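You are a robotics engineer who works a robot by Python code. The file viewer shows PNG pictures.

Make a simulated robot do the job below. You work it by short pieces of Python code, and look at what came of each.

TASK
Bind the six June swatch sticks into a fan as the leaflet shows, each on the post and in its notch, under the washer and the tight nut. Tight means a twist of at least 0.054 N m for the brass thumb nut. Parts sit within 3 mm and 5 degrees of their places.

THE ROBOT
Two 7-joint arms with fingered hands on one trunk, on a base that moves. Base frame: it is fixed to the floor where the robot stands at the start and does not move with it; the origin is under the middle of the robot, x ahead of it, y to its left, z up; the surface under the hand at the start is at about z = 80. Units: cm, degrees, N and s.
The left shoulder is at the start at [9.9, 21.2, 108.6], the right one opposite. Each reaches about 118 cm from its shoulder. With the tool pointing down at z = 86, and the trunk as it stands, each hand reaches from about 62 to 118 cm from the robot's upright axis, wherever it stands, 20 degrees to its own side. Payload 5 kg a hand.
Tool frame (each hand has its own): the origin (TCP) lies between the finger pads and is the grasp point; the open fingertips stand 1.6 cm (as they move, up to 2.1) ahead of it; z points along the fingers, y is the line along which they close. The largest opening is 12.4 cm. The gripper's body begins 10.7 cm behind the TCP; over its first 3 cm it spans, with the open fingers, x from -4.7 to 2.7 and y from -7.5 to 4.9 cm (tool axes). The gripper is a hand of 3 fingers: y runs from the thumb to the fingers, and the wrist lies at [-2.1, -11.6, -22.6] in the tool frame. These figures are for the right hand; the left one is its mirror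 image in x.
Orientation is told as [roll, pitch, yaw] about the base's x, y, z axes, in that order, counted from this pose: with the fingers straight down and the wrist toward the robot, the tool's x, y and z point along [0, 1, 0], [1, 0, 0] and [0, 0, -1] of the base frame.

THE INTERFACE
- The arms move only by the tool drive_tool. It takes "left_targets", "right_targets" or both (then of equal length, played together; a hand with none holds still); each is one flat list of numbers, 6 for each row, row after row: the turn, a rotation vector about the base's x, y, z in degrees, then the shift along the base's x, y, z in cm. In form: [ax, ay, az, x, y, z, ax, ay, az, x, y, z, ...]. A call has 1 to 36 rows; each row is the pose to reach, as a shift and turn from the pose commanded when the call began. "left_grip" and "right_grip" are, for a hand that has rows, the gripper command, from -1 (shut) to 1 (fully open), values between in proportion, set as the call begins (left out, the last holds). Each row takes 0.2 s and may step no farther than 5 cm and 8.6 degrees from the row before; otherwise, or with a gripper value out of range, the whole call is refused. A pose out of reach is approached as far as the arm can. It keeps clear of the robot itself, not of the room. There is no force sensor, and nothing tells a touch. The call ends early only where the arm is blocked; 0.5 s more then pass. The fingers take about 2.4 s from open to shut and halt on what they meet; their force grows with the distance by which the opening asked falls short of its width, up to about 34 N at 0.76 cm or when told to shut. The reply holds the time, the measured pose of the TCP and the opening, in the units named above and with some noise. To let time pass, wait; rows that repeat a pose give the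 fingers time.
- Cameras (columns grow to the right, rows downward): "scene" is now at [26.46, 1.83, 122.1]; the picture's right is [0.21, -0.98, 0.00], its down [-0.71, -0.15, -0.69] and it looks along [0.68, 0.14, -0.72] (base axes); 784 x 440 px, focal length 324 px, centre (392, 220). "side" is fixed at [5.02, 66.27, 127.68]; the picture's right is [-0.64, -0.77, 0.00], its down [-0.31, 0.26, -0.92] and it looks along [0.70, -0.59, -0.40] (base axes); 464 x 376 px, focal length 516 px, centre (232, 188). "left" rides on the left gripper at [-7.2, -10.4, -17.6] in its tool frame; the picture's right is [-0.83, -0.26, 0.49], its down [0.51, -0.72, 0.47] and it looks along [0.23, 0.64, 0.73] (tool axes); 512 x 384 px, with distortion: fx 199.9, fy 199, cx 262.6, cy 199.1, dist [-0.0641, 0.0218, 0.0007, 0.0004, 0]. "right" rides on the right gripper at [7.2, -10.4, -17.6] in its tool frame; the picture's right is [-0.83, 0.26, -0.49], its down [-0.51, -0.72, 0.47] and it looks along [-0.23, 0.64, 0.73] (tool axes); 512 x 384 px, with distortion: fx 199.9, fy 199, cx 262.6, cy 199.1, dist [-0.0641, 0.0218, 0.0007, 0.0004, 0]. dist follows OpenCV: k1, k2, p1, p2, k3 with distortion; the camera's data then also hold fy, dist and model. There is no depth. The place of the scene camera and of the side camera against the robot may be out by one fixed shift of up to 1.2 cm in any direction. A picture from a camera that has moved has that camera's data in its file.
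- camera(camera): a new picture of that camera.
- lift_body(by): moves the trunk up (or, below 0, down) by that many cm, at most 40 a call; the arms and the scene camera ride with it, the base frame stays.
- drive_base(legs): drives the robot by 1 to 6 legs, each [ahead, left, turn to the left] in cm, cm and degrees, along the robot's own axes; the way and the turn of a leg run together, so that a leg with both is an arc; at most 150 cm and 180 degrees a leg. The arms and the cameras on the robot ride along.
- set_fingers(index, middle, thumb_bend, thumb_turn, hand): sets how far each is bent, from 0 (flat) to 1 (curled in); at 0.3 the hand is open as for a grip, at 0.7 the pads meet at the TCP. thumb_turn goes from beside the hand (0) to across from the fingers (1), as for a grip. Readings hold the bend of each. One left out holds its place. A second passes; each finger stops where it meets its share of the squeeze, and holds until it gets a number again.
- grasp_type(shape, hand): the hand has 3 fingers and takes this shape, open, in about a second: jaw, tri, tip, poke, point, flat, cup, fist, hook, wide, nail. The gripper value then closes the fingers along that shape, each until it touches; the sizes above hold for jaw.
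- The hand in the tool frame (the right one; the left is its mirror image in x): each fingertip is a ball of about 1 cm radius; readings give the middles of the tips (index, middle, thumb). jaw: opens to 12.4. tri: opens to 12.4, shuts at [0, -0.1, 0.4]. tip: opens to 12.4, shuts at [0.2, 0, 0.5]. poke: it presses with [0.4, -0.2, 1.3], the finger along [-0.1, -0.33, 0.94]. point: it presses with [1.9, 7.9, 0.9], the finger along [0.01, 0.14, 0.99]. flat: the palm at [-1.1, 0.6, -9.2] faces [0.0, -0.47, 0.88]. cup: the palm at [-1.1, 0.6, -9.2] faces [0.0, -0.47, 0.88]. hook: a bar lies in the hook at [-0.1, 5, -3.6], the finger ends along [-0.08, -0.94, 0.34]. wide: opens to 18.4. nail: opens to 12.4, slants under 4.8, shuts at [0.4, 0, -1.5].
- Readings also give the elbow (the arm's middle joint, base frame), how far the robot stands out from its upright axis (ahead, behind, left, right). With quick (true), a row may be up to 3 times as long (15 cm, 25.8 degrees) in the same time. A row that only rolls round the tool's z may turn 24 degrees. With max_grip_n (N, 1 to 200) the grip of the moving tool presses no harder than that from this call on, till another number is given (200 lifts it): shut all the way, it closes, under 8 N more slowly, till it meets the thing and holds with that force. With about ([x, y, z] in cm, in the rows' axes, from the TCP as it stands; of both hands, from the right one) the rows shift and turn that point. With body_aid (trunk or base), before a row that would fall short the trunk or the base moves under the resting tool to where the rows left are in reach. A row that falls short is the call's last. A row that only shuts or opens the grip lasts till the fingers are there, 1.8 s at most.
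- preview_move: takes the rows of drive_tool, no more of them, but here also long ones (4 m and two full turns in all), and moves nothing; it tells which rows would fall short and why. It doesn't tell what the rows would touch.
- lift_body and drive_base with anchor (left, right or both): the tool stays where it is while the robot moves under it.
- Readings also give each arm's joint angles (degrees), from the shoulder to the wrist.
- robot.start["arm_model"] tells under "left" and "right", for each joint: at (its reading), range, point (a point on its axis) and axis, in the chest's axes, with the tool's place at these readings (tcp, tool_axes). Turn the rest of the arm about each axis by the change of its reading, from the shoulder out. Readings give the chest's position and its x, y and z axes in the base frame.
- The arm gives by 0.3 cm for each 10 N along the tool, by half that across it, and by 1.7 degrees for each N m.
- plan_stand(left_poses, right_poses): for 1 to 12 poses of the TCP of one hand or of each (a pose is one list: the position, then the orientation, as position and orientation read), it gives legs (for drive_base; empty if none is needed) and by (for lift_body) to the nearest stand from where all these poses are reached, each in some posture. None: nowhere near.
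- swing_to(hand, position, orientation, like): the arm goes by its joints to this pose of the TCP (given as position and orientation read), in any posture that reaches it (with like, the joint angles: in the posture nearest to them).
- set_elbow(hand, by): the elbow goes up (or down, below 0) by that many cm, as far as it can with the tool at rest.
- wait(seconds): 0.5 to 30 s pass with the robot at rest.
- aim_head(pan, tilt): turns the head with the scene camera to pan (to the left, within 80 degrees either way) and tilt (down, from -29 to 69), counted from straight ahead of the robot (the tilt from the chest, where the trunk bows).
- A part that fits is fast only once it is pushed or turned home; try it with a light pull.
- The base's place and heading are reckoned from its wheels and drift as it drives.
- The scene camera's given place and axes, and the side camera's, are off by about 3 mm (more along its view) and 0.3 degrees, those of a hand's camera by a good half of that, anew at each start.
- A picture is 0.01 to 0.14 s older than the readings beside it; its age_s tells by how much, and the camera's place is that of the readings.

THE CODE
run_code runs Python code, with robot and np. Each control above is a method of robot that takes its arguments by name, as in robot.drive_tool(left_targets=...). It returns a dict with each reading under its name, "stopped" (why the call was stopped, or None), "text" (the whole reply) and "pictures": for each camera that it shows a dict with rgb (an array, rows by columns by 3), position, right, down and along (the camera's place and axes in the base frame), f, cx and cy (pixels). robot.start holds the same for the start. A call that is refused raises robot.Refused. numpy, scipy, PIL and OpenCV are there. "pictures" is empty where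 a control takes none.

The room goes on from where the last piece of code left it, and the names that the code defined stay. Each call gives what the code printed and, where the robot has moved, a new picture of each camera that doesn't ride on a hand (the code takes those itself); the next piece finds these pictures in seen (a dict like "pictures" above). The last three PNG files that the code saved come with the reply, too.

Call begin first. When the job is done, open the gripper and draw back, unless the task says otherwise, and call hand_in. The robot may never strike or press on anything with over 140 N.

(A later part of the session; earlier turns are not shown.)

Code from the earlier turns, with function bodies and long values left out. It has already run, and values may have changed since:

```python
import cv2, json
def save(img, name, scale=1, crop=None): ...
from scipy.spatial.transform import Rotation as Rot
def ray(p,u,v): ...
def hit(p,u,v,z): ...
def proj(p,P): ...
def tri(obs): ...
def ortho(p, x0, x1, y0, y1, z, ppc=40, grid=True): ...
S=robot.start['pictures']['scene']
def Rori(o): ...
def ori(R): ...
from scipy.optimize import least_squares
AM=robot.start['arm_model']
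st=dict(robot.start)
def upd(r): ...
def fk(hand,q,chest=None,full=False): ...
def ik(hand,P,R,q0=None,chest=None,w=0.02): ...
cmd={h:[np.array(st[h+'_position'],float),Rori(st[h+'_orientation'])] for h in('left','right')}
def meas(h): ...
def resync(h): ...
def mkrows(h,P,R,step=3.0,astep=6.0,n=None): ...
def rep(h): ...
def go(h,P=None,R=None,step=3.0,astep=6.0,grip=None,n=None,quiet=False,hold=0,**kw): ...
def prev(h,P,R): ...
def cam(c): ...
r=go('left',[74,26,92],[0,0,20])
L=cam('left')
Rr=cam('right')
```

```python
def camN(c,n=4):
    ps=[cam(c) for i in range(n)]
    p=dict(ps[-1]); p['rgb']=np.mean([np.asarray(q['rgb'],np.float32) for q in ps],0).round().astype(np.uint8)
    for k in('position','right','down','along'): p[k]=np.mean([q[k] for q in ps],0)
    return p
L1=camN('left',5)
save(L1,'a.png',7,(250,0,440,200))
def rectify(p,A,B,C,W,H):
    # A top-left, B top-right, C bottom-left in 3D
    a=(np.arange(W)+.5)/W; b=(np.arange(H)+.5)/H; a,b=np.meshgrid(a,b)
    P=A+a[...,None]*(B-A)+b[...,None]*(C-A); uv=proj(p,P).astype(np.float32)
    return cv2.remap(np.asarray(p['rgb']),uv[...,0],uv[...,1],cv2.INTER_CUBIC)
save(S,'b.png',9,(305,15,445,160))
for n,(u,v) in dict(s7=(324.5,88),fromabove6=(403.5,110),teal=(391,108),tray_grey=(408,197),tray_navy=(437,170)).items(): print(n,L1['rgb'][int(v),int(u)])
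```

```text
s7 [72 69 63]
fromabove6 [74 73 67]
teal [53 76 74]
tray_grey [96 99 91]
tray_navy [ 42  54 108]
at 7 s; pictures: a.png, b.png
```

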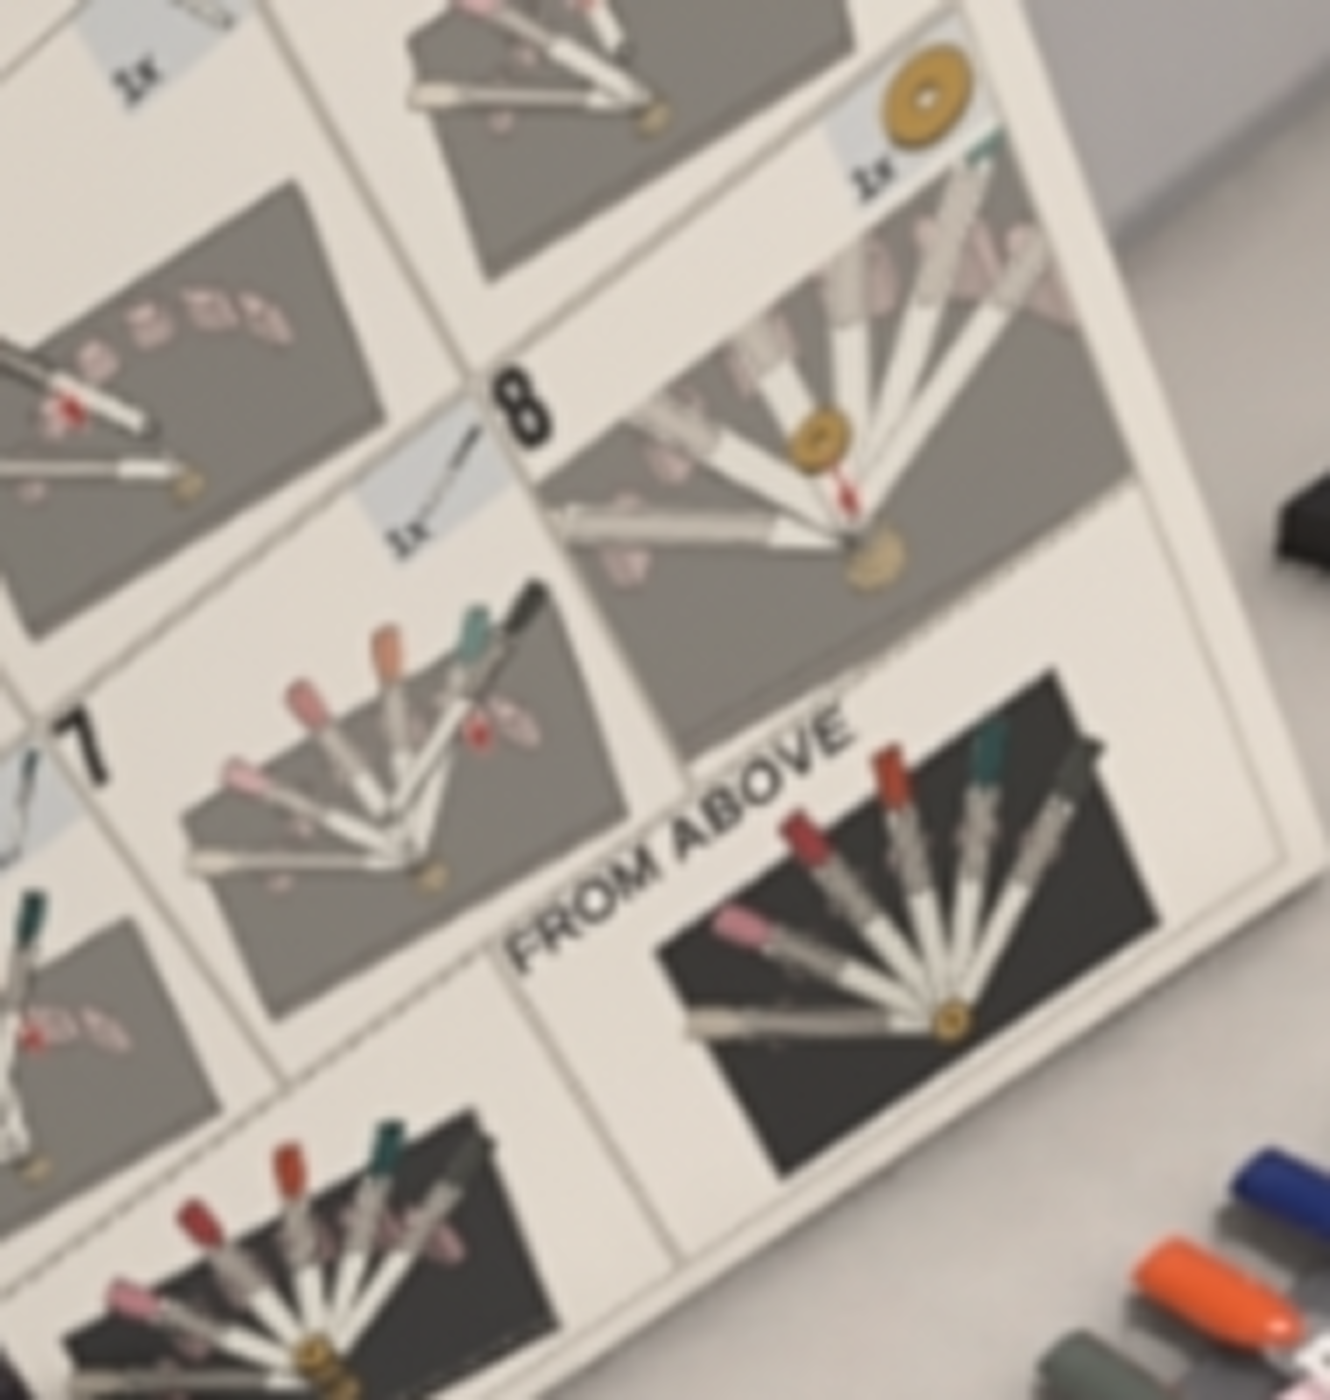

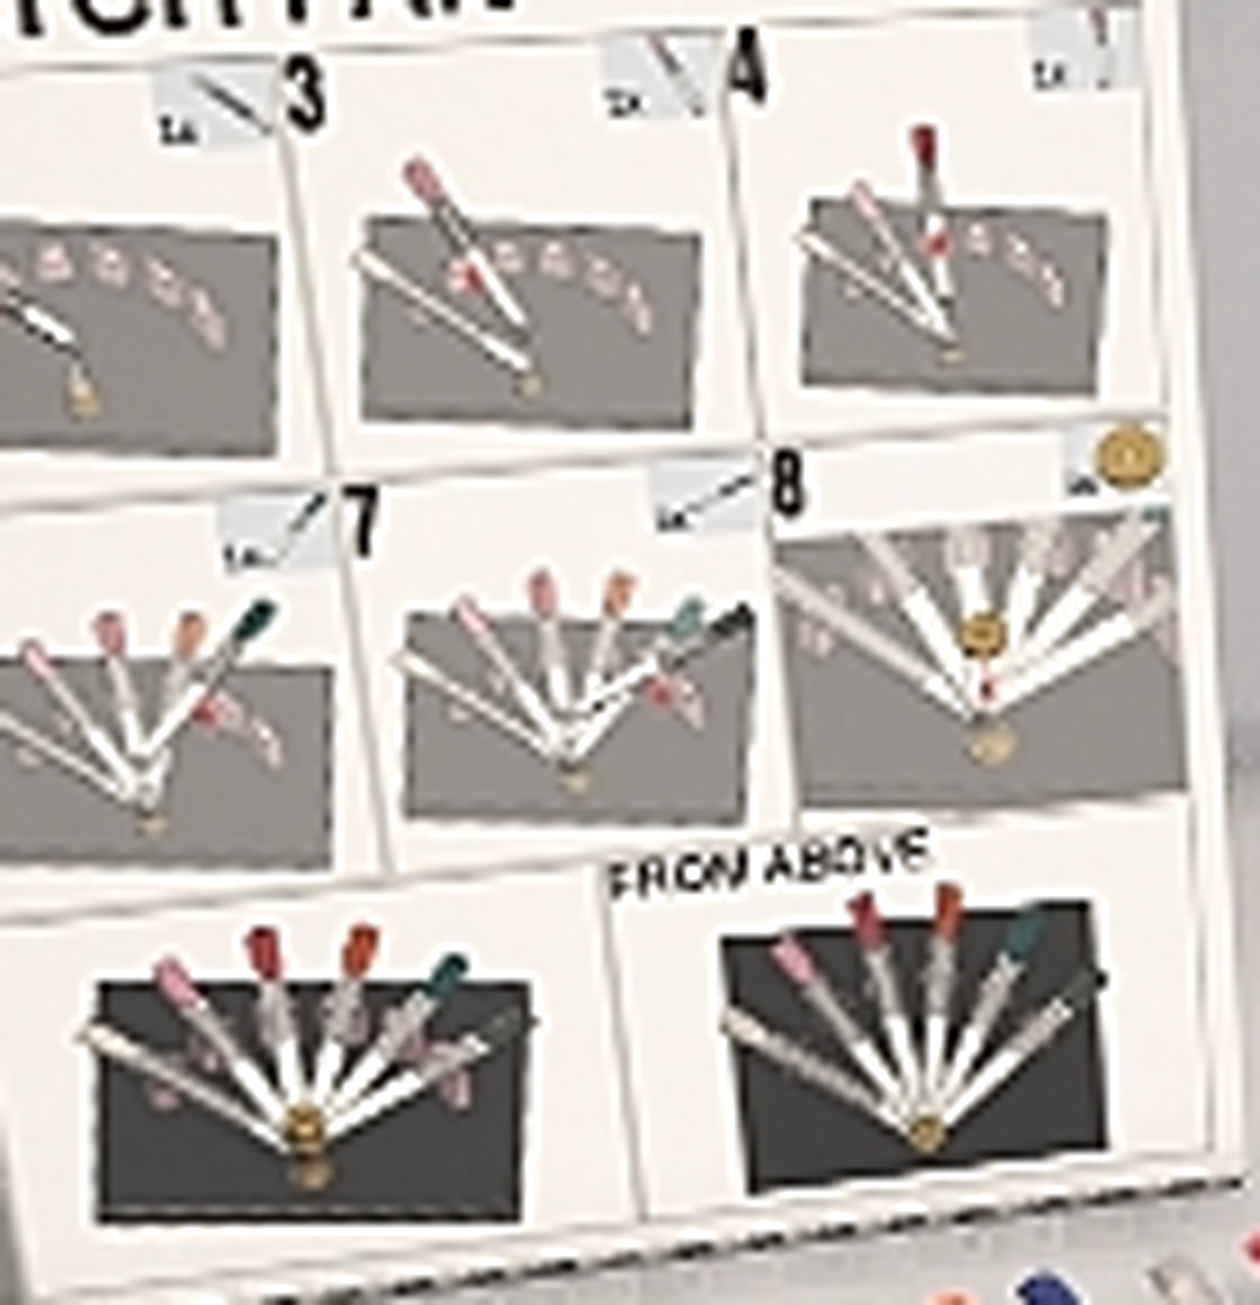

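```python
r=go('right',[68,-22,108],[0,0,20])
r=go('left',[66,26,100],[0,0,0])
print(prev('left',[60,5,102],[0,0,-80]))
r=go('left',[62,12,100],[0,0,-70])
S1=cam('scene'); R1=cam('right'); L1=cam('left')
save(R1,'a.png',2); save(L1,'b.png',2)
```

```text
right pos [ 68.06 -22.13 108.08] ori [-0.1, -0.3, 19.9] err [ 0.06 -0.13  0.08] [ 0.01 -0.32 -0.1 ] w 12.37 elbow [38.05, -60.17, 107.1] q [119.0, 57.6, -50.6, 118.8, 79.0, -91.9, 36.4]
left pos [65.93 26.09 99.9 ] ori [0.3, -0.1, 0.2] err [-0.07  0.09 -0.1 ] [ 0.3 -0.1  0.2] w 2.39 elbow [35.13, 61.09, 100.41] q [102.1, 59.6, -41.0, 127.8, 63.8, -99.9, 53.3]
every row is in reach
left fingertips at the last pose, as now bent (base frame): [[59.9, 2.9, 103.5], [61.2, 5.7, 107.7], [59.3, 7.3, 103.7]]
left pos [61.99 12.08 99.94] ori [0.0, 0.0, -70.1] err [-0.01  0.08 -0.06] [ 0.   0.  -0.1] w 2.39 elbow [41.67, 54.71, 96.79] q [101.1, 47.5, -39.1, 120.3, 93.5, -88.6, -3.9]
at 12 s; pictures: scene, side, a.png, b.png
```

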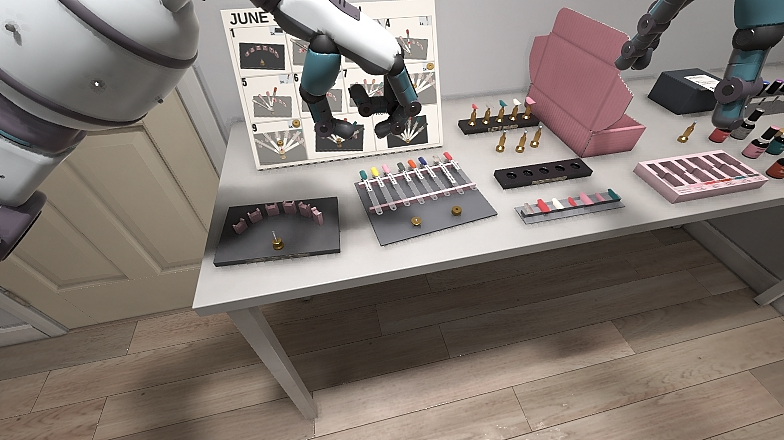

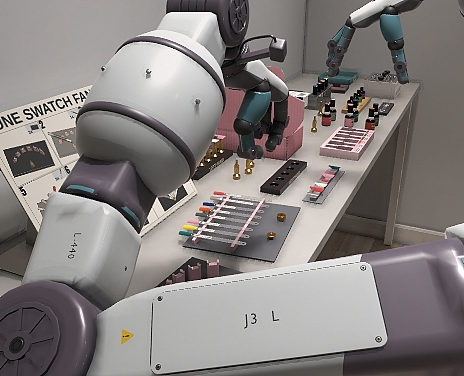

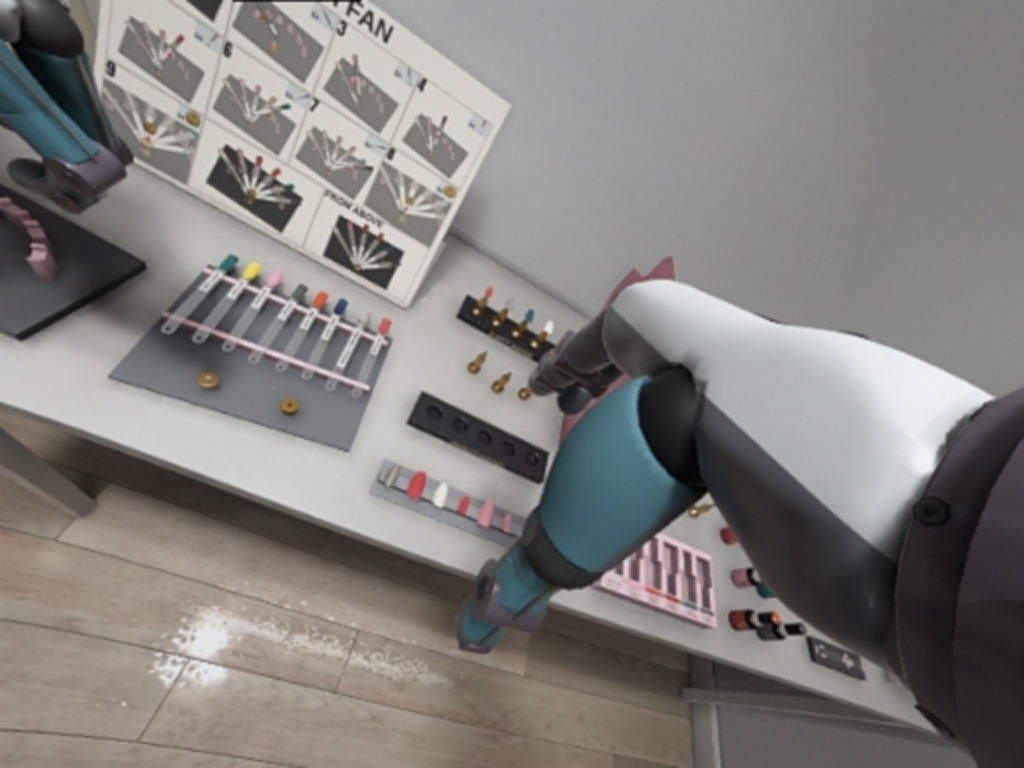

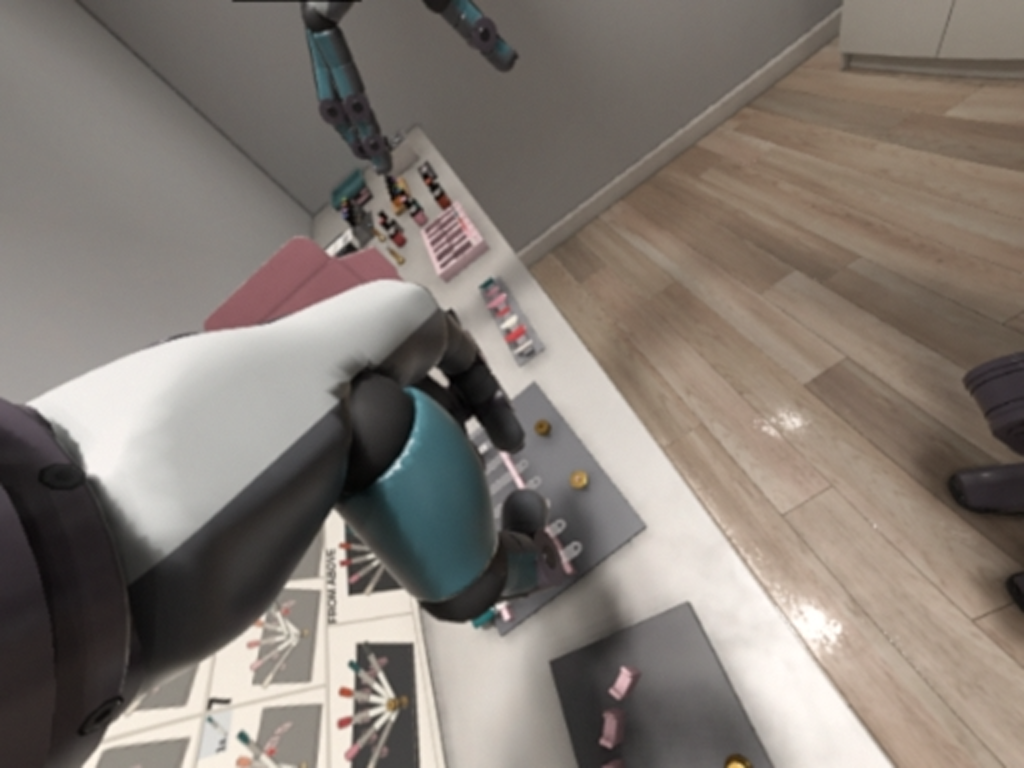

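```python
for P,o in [([52,8,112],[0,0,-76]),([52,8,110],[0,10,-76]),([54,8,108],[0,0,-76]),([50,8,114],[-20,0,-76]),([50,8,114],[20,0,-76])]:
    q,e=ik('left',np.array(P),Rori(o)); print(P,o,np.round(q),round(e,2),prev('left',P,o)[:200])
```

```text
[52, 8, 112] [0, 0, -76] [115.  42. -37. 125. 106. -95.   9.] 0.0 every row is in reach
left fingertips at the last pose, as now bent (base frame): [[52.1, 5.9, 113.5], [53.2, 8.8, 117.7], [51.2, 10.3, 113.7]]
[52, 8, 110] [0, 10, -76] [ 118.   39.  -42.  124.  105. -102.   11.] 0.0 every row is in reach
left fingertips at the last pose, as now bent (base frame): [[52.1, 5.7, 111.0], [53.4, 7.9, 115.6], [51.3, 10.0, 112.0]]
[54, 8, 108] [0, 0, -76] [110.  43. -38. 126. 102. -93.   5.] 0.0 every row is in reach
left fingertips at the last pose, as now bent (base frame): [[54.1, 5.9, 109.5], [55.2, 8.8, 113.7], [53.2, 10.3, 109.7]]
[50, 8, 114] [-20, 0, -76] [113.  42. -37. 119. 120. -94.  15.] 0.0 every row is in reach
left fingertips at the last pose, as now bent (base frame): [[50.6, 6.0, 115.5], [53.0, 9.3, 118.9], [49.8, 10.4, 115.7]]
[50, 8, 114] [20, 0, -76] [121.  43. -36. 135.  96. -96.   8.] 0.0 every row is in reach
left fingertips at the last pose, as now bent (base frame): [[49.6, 5.8, 115.2], [49.2, 8.3, 119.8], [48.6, 10.2, 115.4]]
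at 12 s; pictures: scene, side
```

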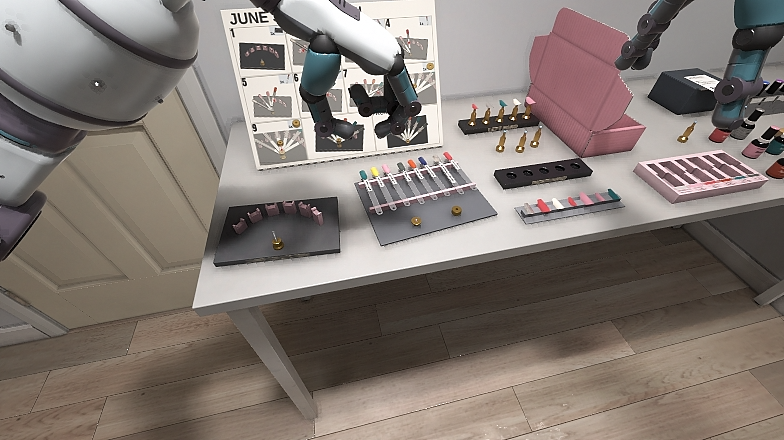

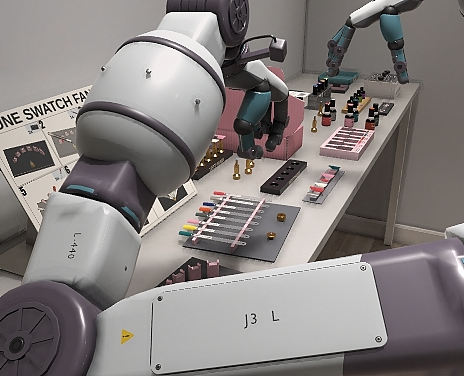

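```python
r=go('left',[48,7,120],[0,0,-76])
r=upd(robot.aim_head(pan=12,tilt=8))
def toolview(p,h,yr=(-6,6),zr=(-6,2.5),x=0,ppc=50,axis='x'):
    P,R=meas(h)
    a=yr[0]+(np.arange(int((yr[1]-yr[0])*ppc))+.5)/ppc; b=zr[0]+(np.arange(int((zr[1]-zr[0])*ppc))+.5)/ppc
    A,B=np.meshgrid(a,b)
    Q=np.stack([np.full_like(A,x),A,B],-1) if axis=='x' else np.stack([A,np.full_like(A,x),B],-1)
    uv=proj(p,Q@R.T+P).astype(np.float32)
    im=cv2.remap(np.asarray(p['rgb']),uv[...,0],uv[...,1],cv2.INTER_CUBIC).copy()
    for y in range(int(np.ceil(yr[0])),int(yr[1])+1):
        for z in range(int(np.ceil(zr[0])),int(zr[1])+1):
            cv2.circle(im,(int((y-yr[0])*ppc),int((z-zr[0])*ppc)),3 if (y==0 and z==0) else 1,(255,0,0),-1)
    return im
def gam(im,g=0.6): return (255*(np.asarray(im)/255.)**g).astype(np.uint8)
ims=[]
def gcmd(w): return w/12.4*2-1
for shape in ['nail','tip']:
    if shape=='tip': upd(robot.grasp_type(shape='tip',hand='left'))
    for w in [2.4,1.6,1.0,0]:
        go('left',grip=gcmd(w),hold=3,quiet=True)
        print(shape,w,st['left_width'],st['left_bend'],st['left_fingertips'])
        p=cam('scene'); im=gam(toolview(p,'left'))
        for t in st['left_fingertips']: cv2.circle(im,(int((t[1]+6)*50),int((t[2]+6)*50)),50,(0,255,0),1)
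        ims.append(im)
save(np.vstack([np.hstack(ims[0:2]),np.hstack(ims[2:4])]),'a.png')
save(np.vstack([np.hstack(ims[4:6]),np.hstack(ims[6:8])]),'b.png')
```

```text
left pos [ 48.15   7.09 119.92] ori [0.3, -0.1, -75.8] err [ 0.15  0.09 -0.08] [-0.02 -0.32  0.2 ] w 2.39 elbow [48.69, 49.43, 110.52] q [124.8, 38.6, -35.0, 122.6, 112.0, -98.6, 16.0]
nail 2.4 2.39 [0.72, 0.93, 0.5, 1.0] [[-0.54, 2.24, -1.56], [1.3, -0.44, -5.75], [-0.31, -2.32, -1.72]]
nail 1.6 1.55 [0.73, 0.93, 0.5, 1.0] [[-0.5, 1.83, -1.47], [1.3, -0.43, -5.62], [-0.3, -1.94, -1.63]]
nail 1.0 1.02 [0.74, 0.93, 0.5, 1.0] [[-0.44, 1.54, -1.54], [1.35, -0.39, -5.68], [-0.24, -1.45, -1.71]]
nail 0 0.01 [0.76, 0.98, 0.56, 1.0] [[-0.7, 0.64, -1.46], [1.32, -0.45, -6.77], [-0.23, -0.68, -1.74]]
tip 2.4 2.37 [0.62, 0.93, 0.63, 1.0] [[-0.21, 2.16, 0.45], [1.31, -0.34, -5.75], [0.02, -2.15, 0.42]]
tip 1.6 1.47 [0.64, 0.93, 0.65, 1.0] [[-0.28, 1.75, 0.57], [1.31, -0.34, -5.75], [0.0, -1.89, 0.33]]
tip 1.0 0.82 [0.65, 0.93, 0.67, 1.0] [[-0.29, 1.54, 0.61], [1.31, -0.34, -5.75], [0.07, -1.61, 0.34]]
tip 0 0.04 [0.69, 0.98, 0.7, 1.0] [[-0.35, 0.51, 0.53], [1.22, -0.38, -6.55], [0.21, -0.67, 0.31]]
at 31 s; pictures: scene, side, a.png, b.png
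```

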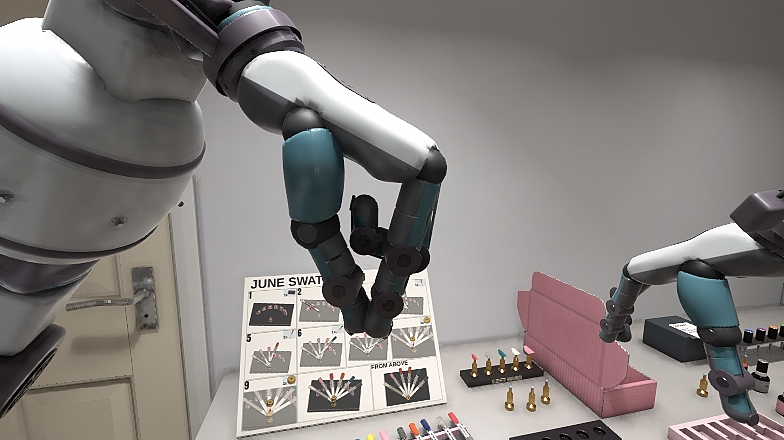

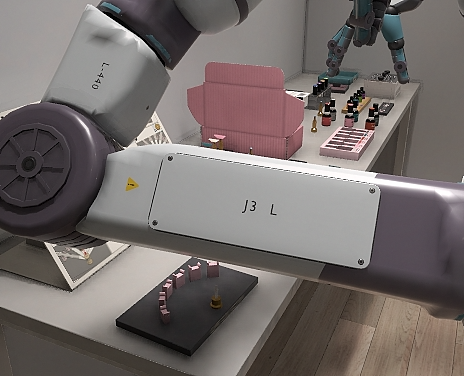

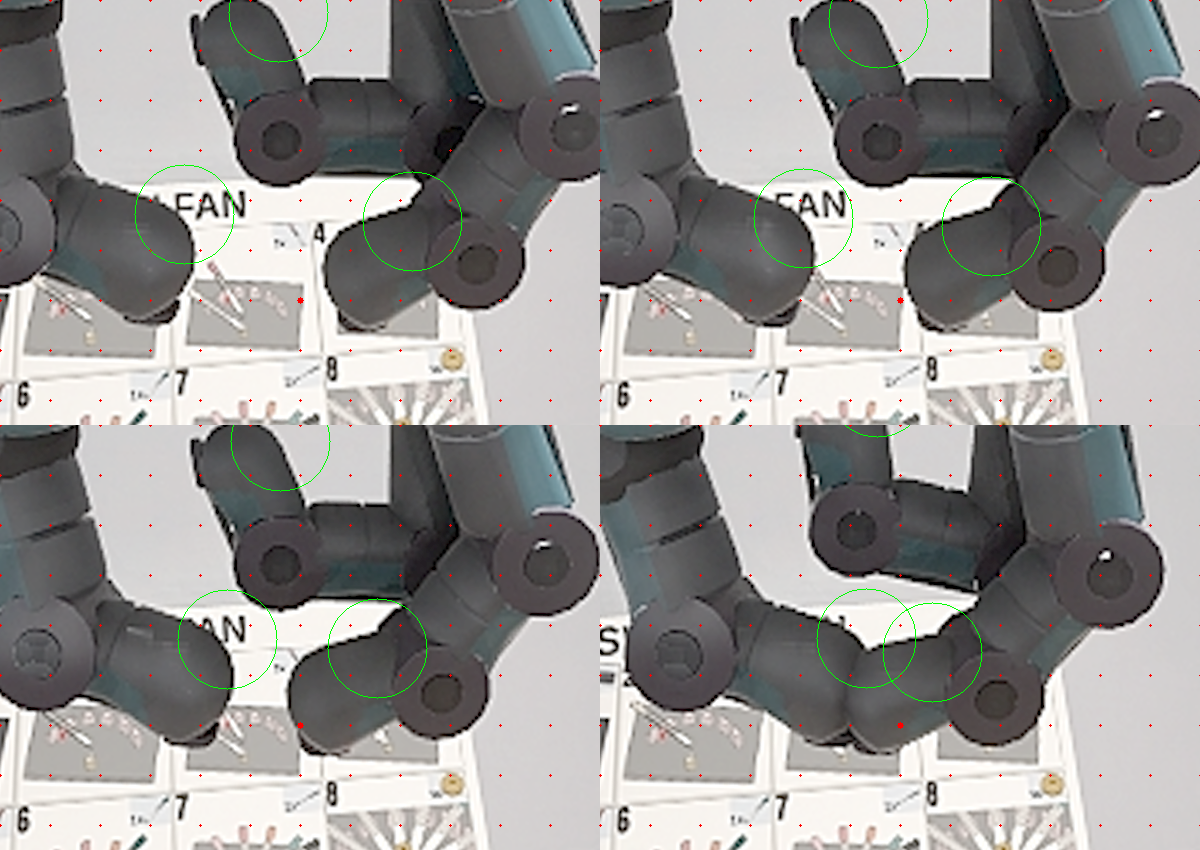

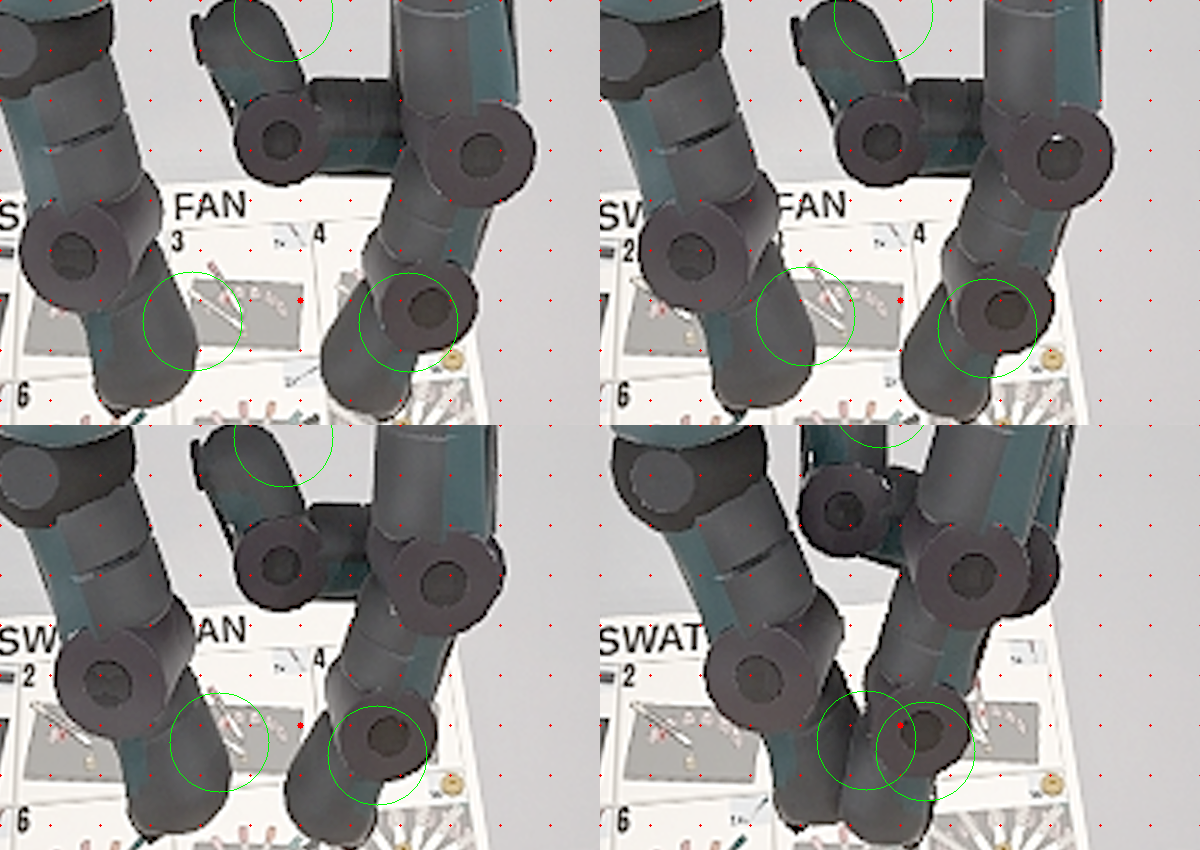

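```python
upd(robot.grasp_type(shape='nail',hand='left'))
go('left',grip=gcmd(1.6),hold=2,quiet=True)
upd(robot.aim_head(pan=22,tilt=46))
go('left',[64,14,100],[0,0,-60])
views=[]
def snap(h='left',n=3):
    p=camN(h,n); p['tcp']=meas(h)[0]; views.append(p); return p
go('left',[76,5,87],[0,0,-60]); p0=snap()
go('left',[72,14,87],[0,0,-60]); p1=snap()
go('left',[71,14,87],[0,0,-15]); p2=snap()
save(p0,'a.png',4,(230,110,512,384)); save(p1,'b.png',4,(230,110,512,384)); save(p2,'c.png',4,(230,110,512,384))
```

```text
left pos [64.2  13.99 99.85] ori [-0.3, -0.1, -60.0] err [ 0.2  -0.01 -0.15] [-0.24  0.21 -0.  ] w 1.58 elbow [41.14, 55.95, 97.46] q [101.6, 49.7, -39.9, 119.9, 89.1, -87.1, 3.0]
left pos [76.18  4.92 86.87] ori [-0.2, 0.3, -60.1] err [ 0.18 -0.08 -0.13] [ 0.16  0.32 -0.1 ] w 1.58 elbow [46.37, 47.15, 91.55] q [97.8, 36.3, -50.1, 103.8, 74.4, -78.7, -4.5]
left pos [71.94 14.03 86.83] ori [0.1, -0.2, -60.1] err [-0.06  0.03 -0.17] [-0.12 -0.19 -0.1 ] w 1.58 elbow [39.39, 54.85, 92.14] q [92.9, 47.6, -45.4, 110.9, 80.2, -77.5, -8.2]
left pos [71.13 14.17 86.88] ori [-0.1, -0.2, -14.9] err [ 0.13  0.17 -0.12] [-0.15 -0.17  0.1 ] w 1.58 elbow [40.32, 54.31, 91.54] q [92.8, 47.0, -48.1, 122.8, 51.2, -88.9, 44.2]
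at 43 s; pictures: scene, side, a.png, b.png, c.png
```

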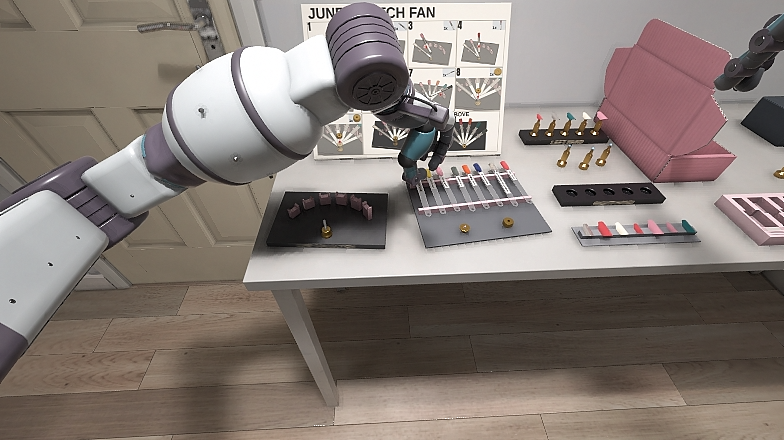

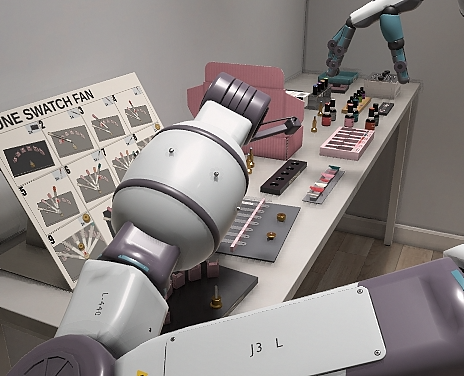

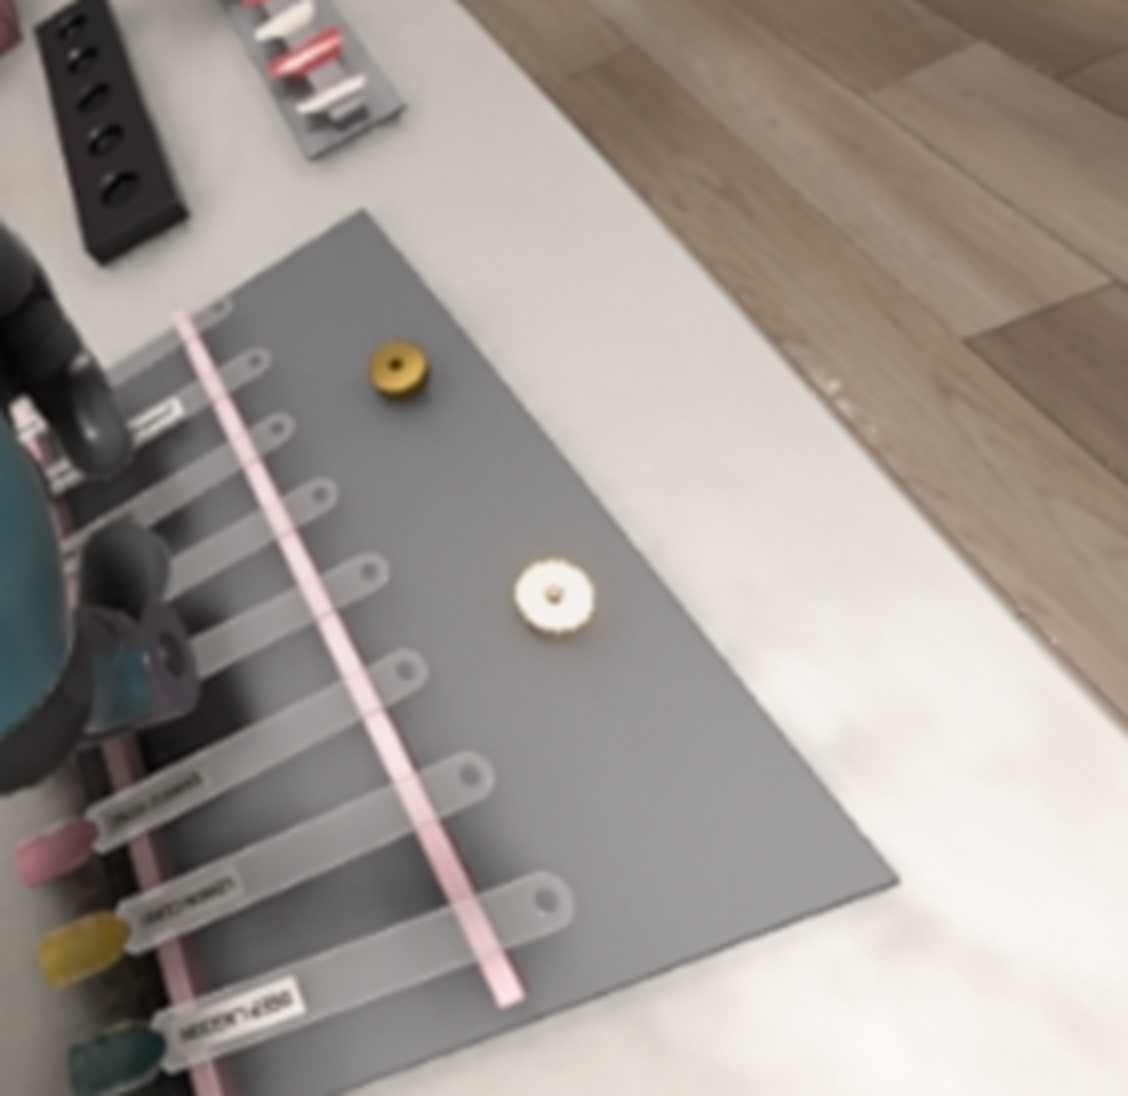

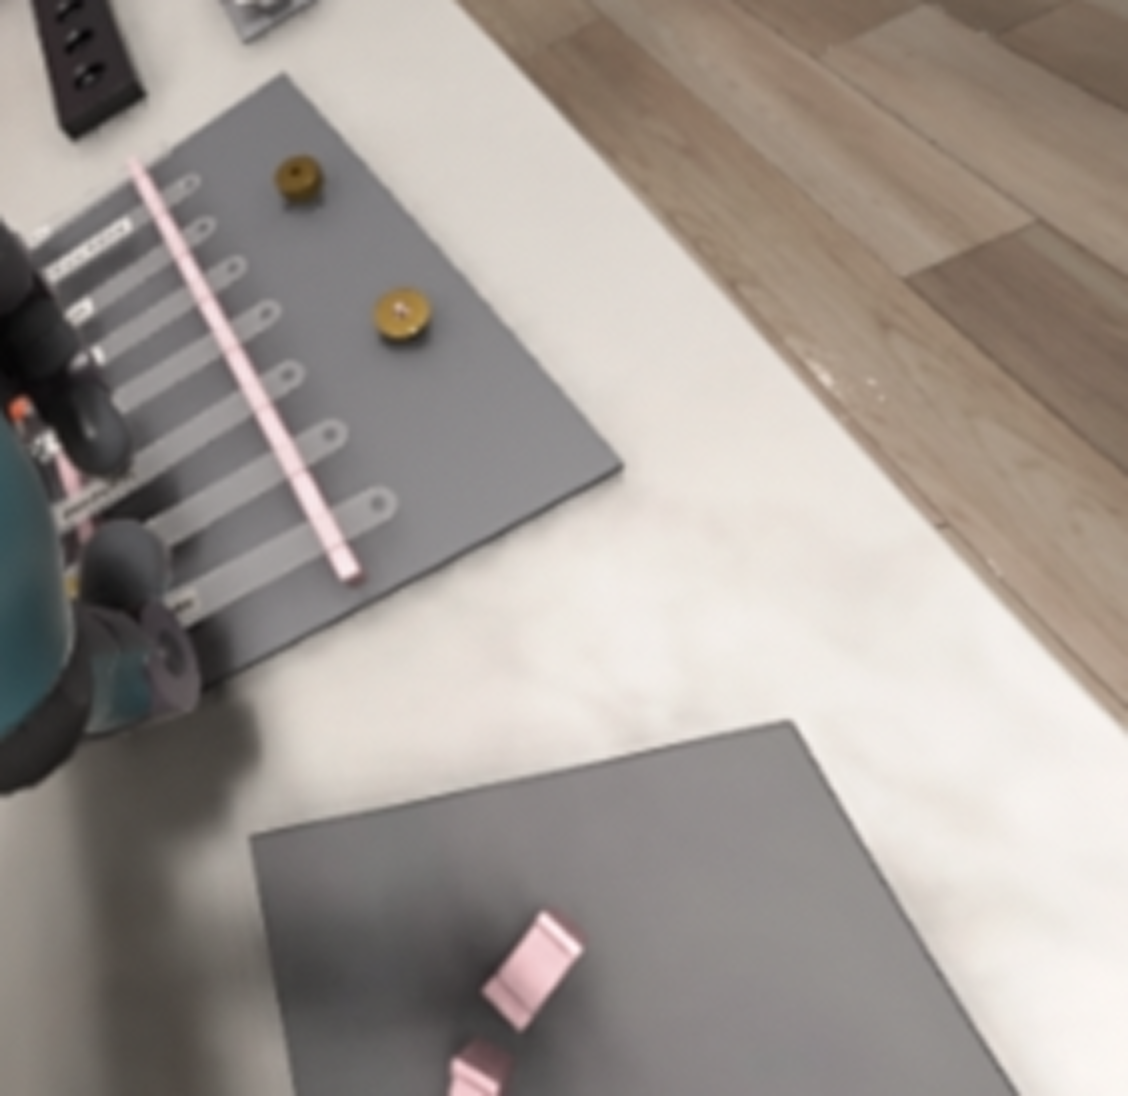

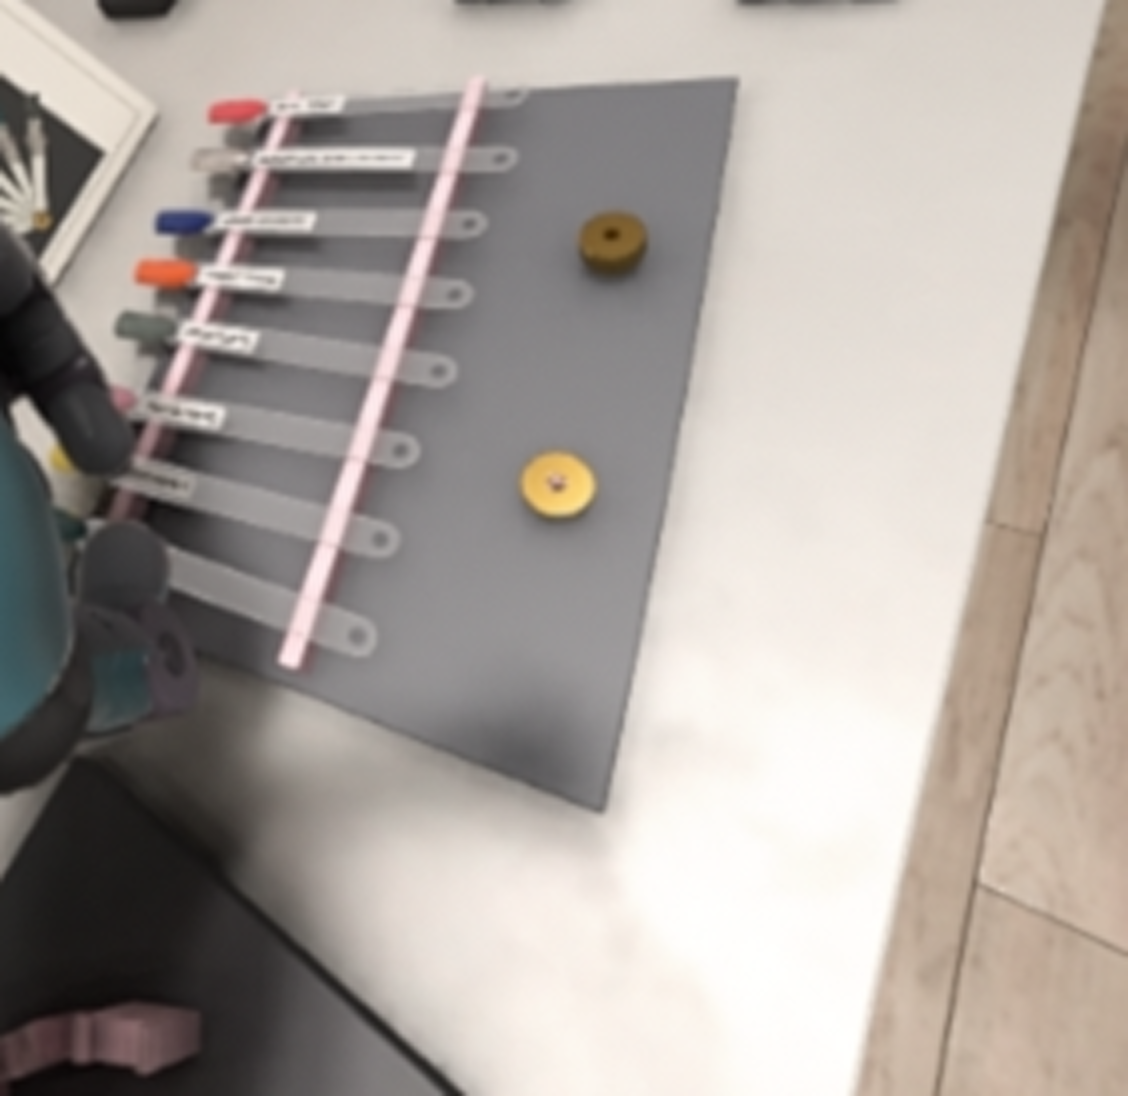

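```python
go('left',[71,3,88],[0,0,-60],quiet=True)
go('left',[71,2,88],[0,0,-110]); p3=snap()
go('left',[62,22,89],[0,0,-110]); p4=snap()
go('left',[63,28,88],[0,0,-70]); p5=snap()
go('left',[60,35,88],[0,0,-10]); p6=snap()
go('left',[62,33,89],[0,0,25]); p7=snap()
def cr(p,s=3,c=(230,110,512,384)):
    return cv2.resize(p['rgb'][c[1]:c[3],c[0]:c[2]],None,fx=s,fy=s,interpolation=cv2.INTER_CUBIC)
save(p3,'a.png',4,(230,110,512,384)); save(np.hstack([cr(p4),cr(p5)]),'b.png'); save(np.hstack([cr(p6),cr(p7)]),'c.png')
```

```text
left pos [71.15  2.16 88.01] ori [0.1, -0.1, -109.9] err [0.15 0.16 0.01] [-0.13 -0.06  0.1 ] w 1.58 elbow [49.57, 42.32, 92.27] q [101.2, 29.6, -51.2, 94.7, 98.9, -93.0, -49.5]
left pos [62.15 22.01 89.11] ori [0.3, -0.2, -109.7] err [0.15 0.01 0.11] [-0.29 -0.21  0.3 ] w 1.58 elbow [36.77, 58.03, 93.87] q [92.4, 53.3, -41.5, 109.1, 110.2, -95.8, -56.3]
left pos [62.9  28.09 87.88] ori [-0.1, 0.0, -70.2] err [-0.1   0.09 -0.12] [-0.03  0.09 -0.2 ] w 1.58 elbow [26.7, 64.6, 97.38] q [84.2, 67.7, -37.4, 116.8, 100.0, -75.2, -28.7]
left pos [59.94 35.09 87.93] ori [-0.3, -0.2, -10.1] err [-0.06  0.09 -0.07] [-0.33 -0.14 -0.1 ] w 1.58 elbow [16.04, 68.53, 105.72] q [76.0, 85.1, -35.4, 133.3, 67.7, -66.2, 40.1]
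left pos [62.12 33.12 88.89] ori [-0.2, -0.2, 25.0] err [ 0.12  0.12 -0.11] [-0.1  -0.27 -0.  ] w 1.58 elbow [26.61, 64.67, 97.88] q [84.7, 68.4, -38.9, 135.3, 50.2, -101.4, 75.1]
at 56 s; pictures: scene, side, a.png, b.png, c.png
```

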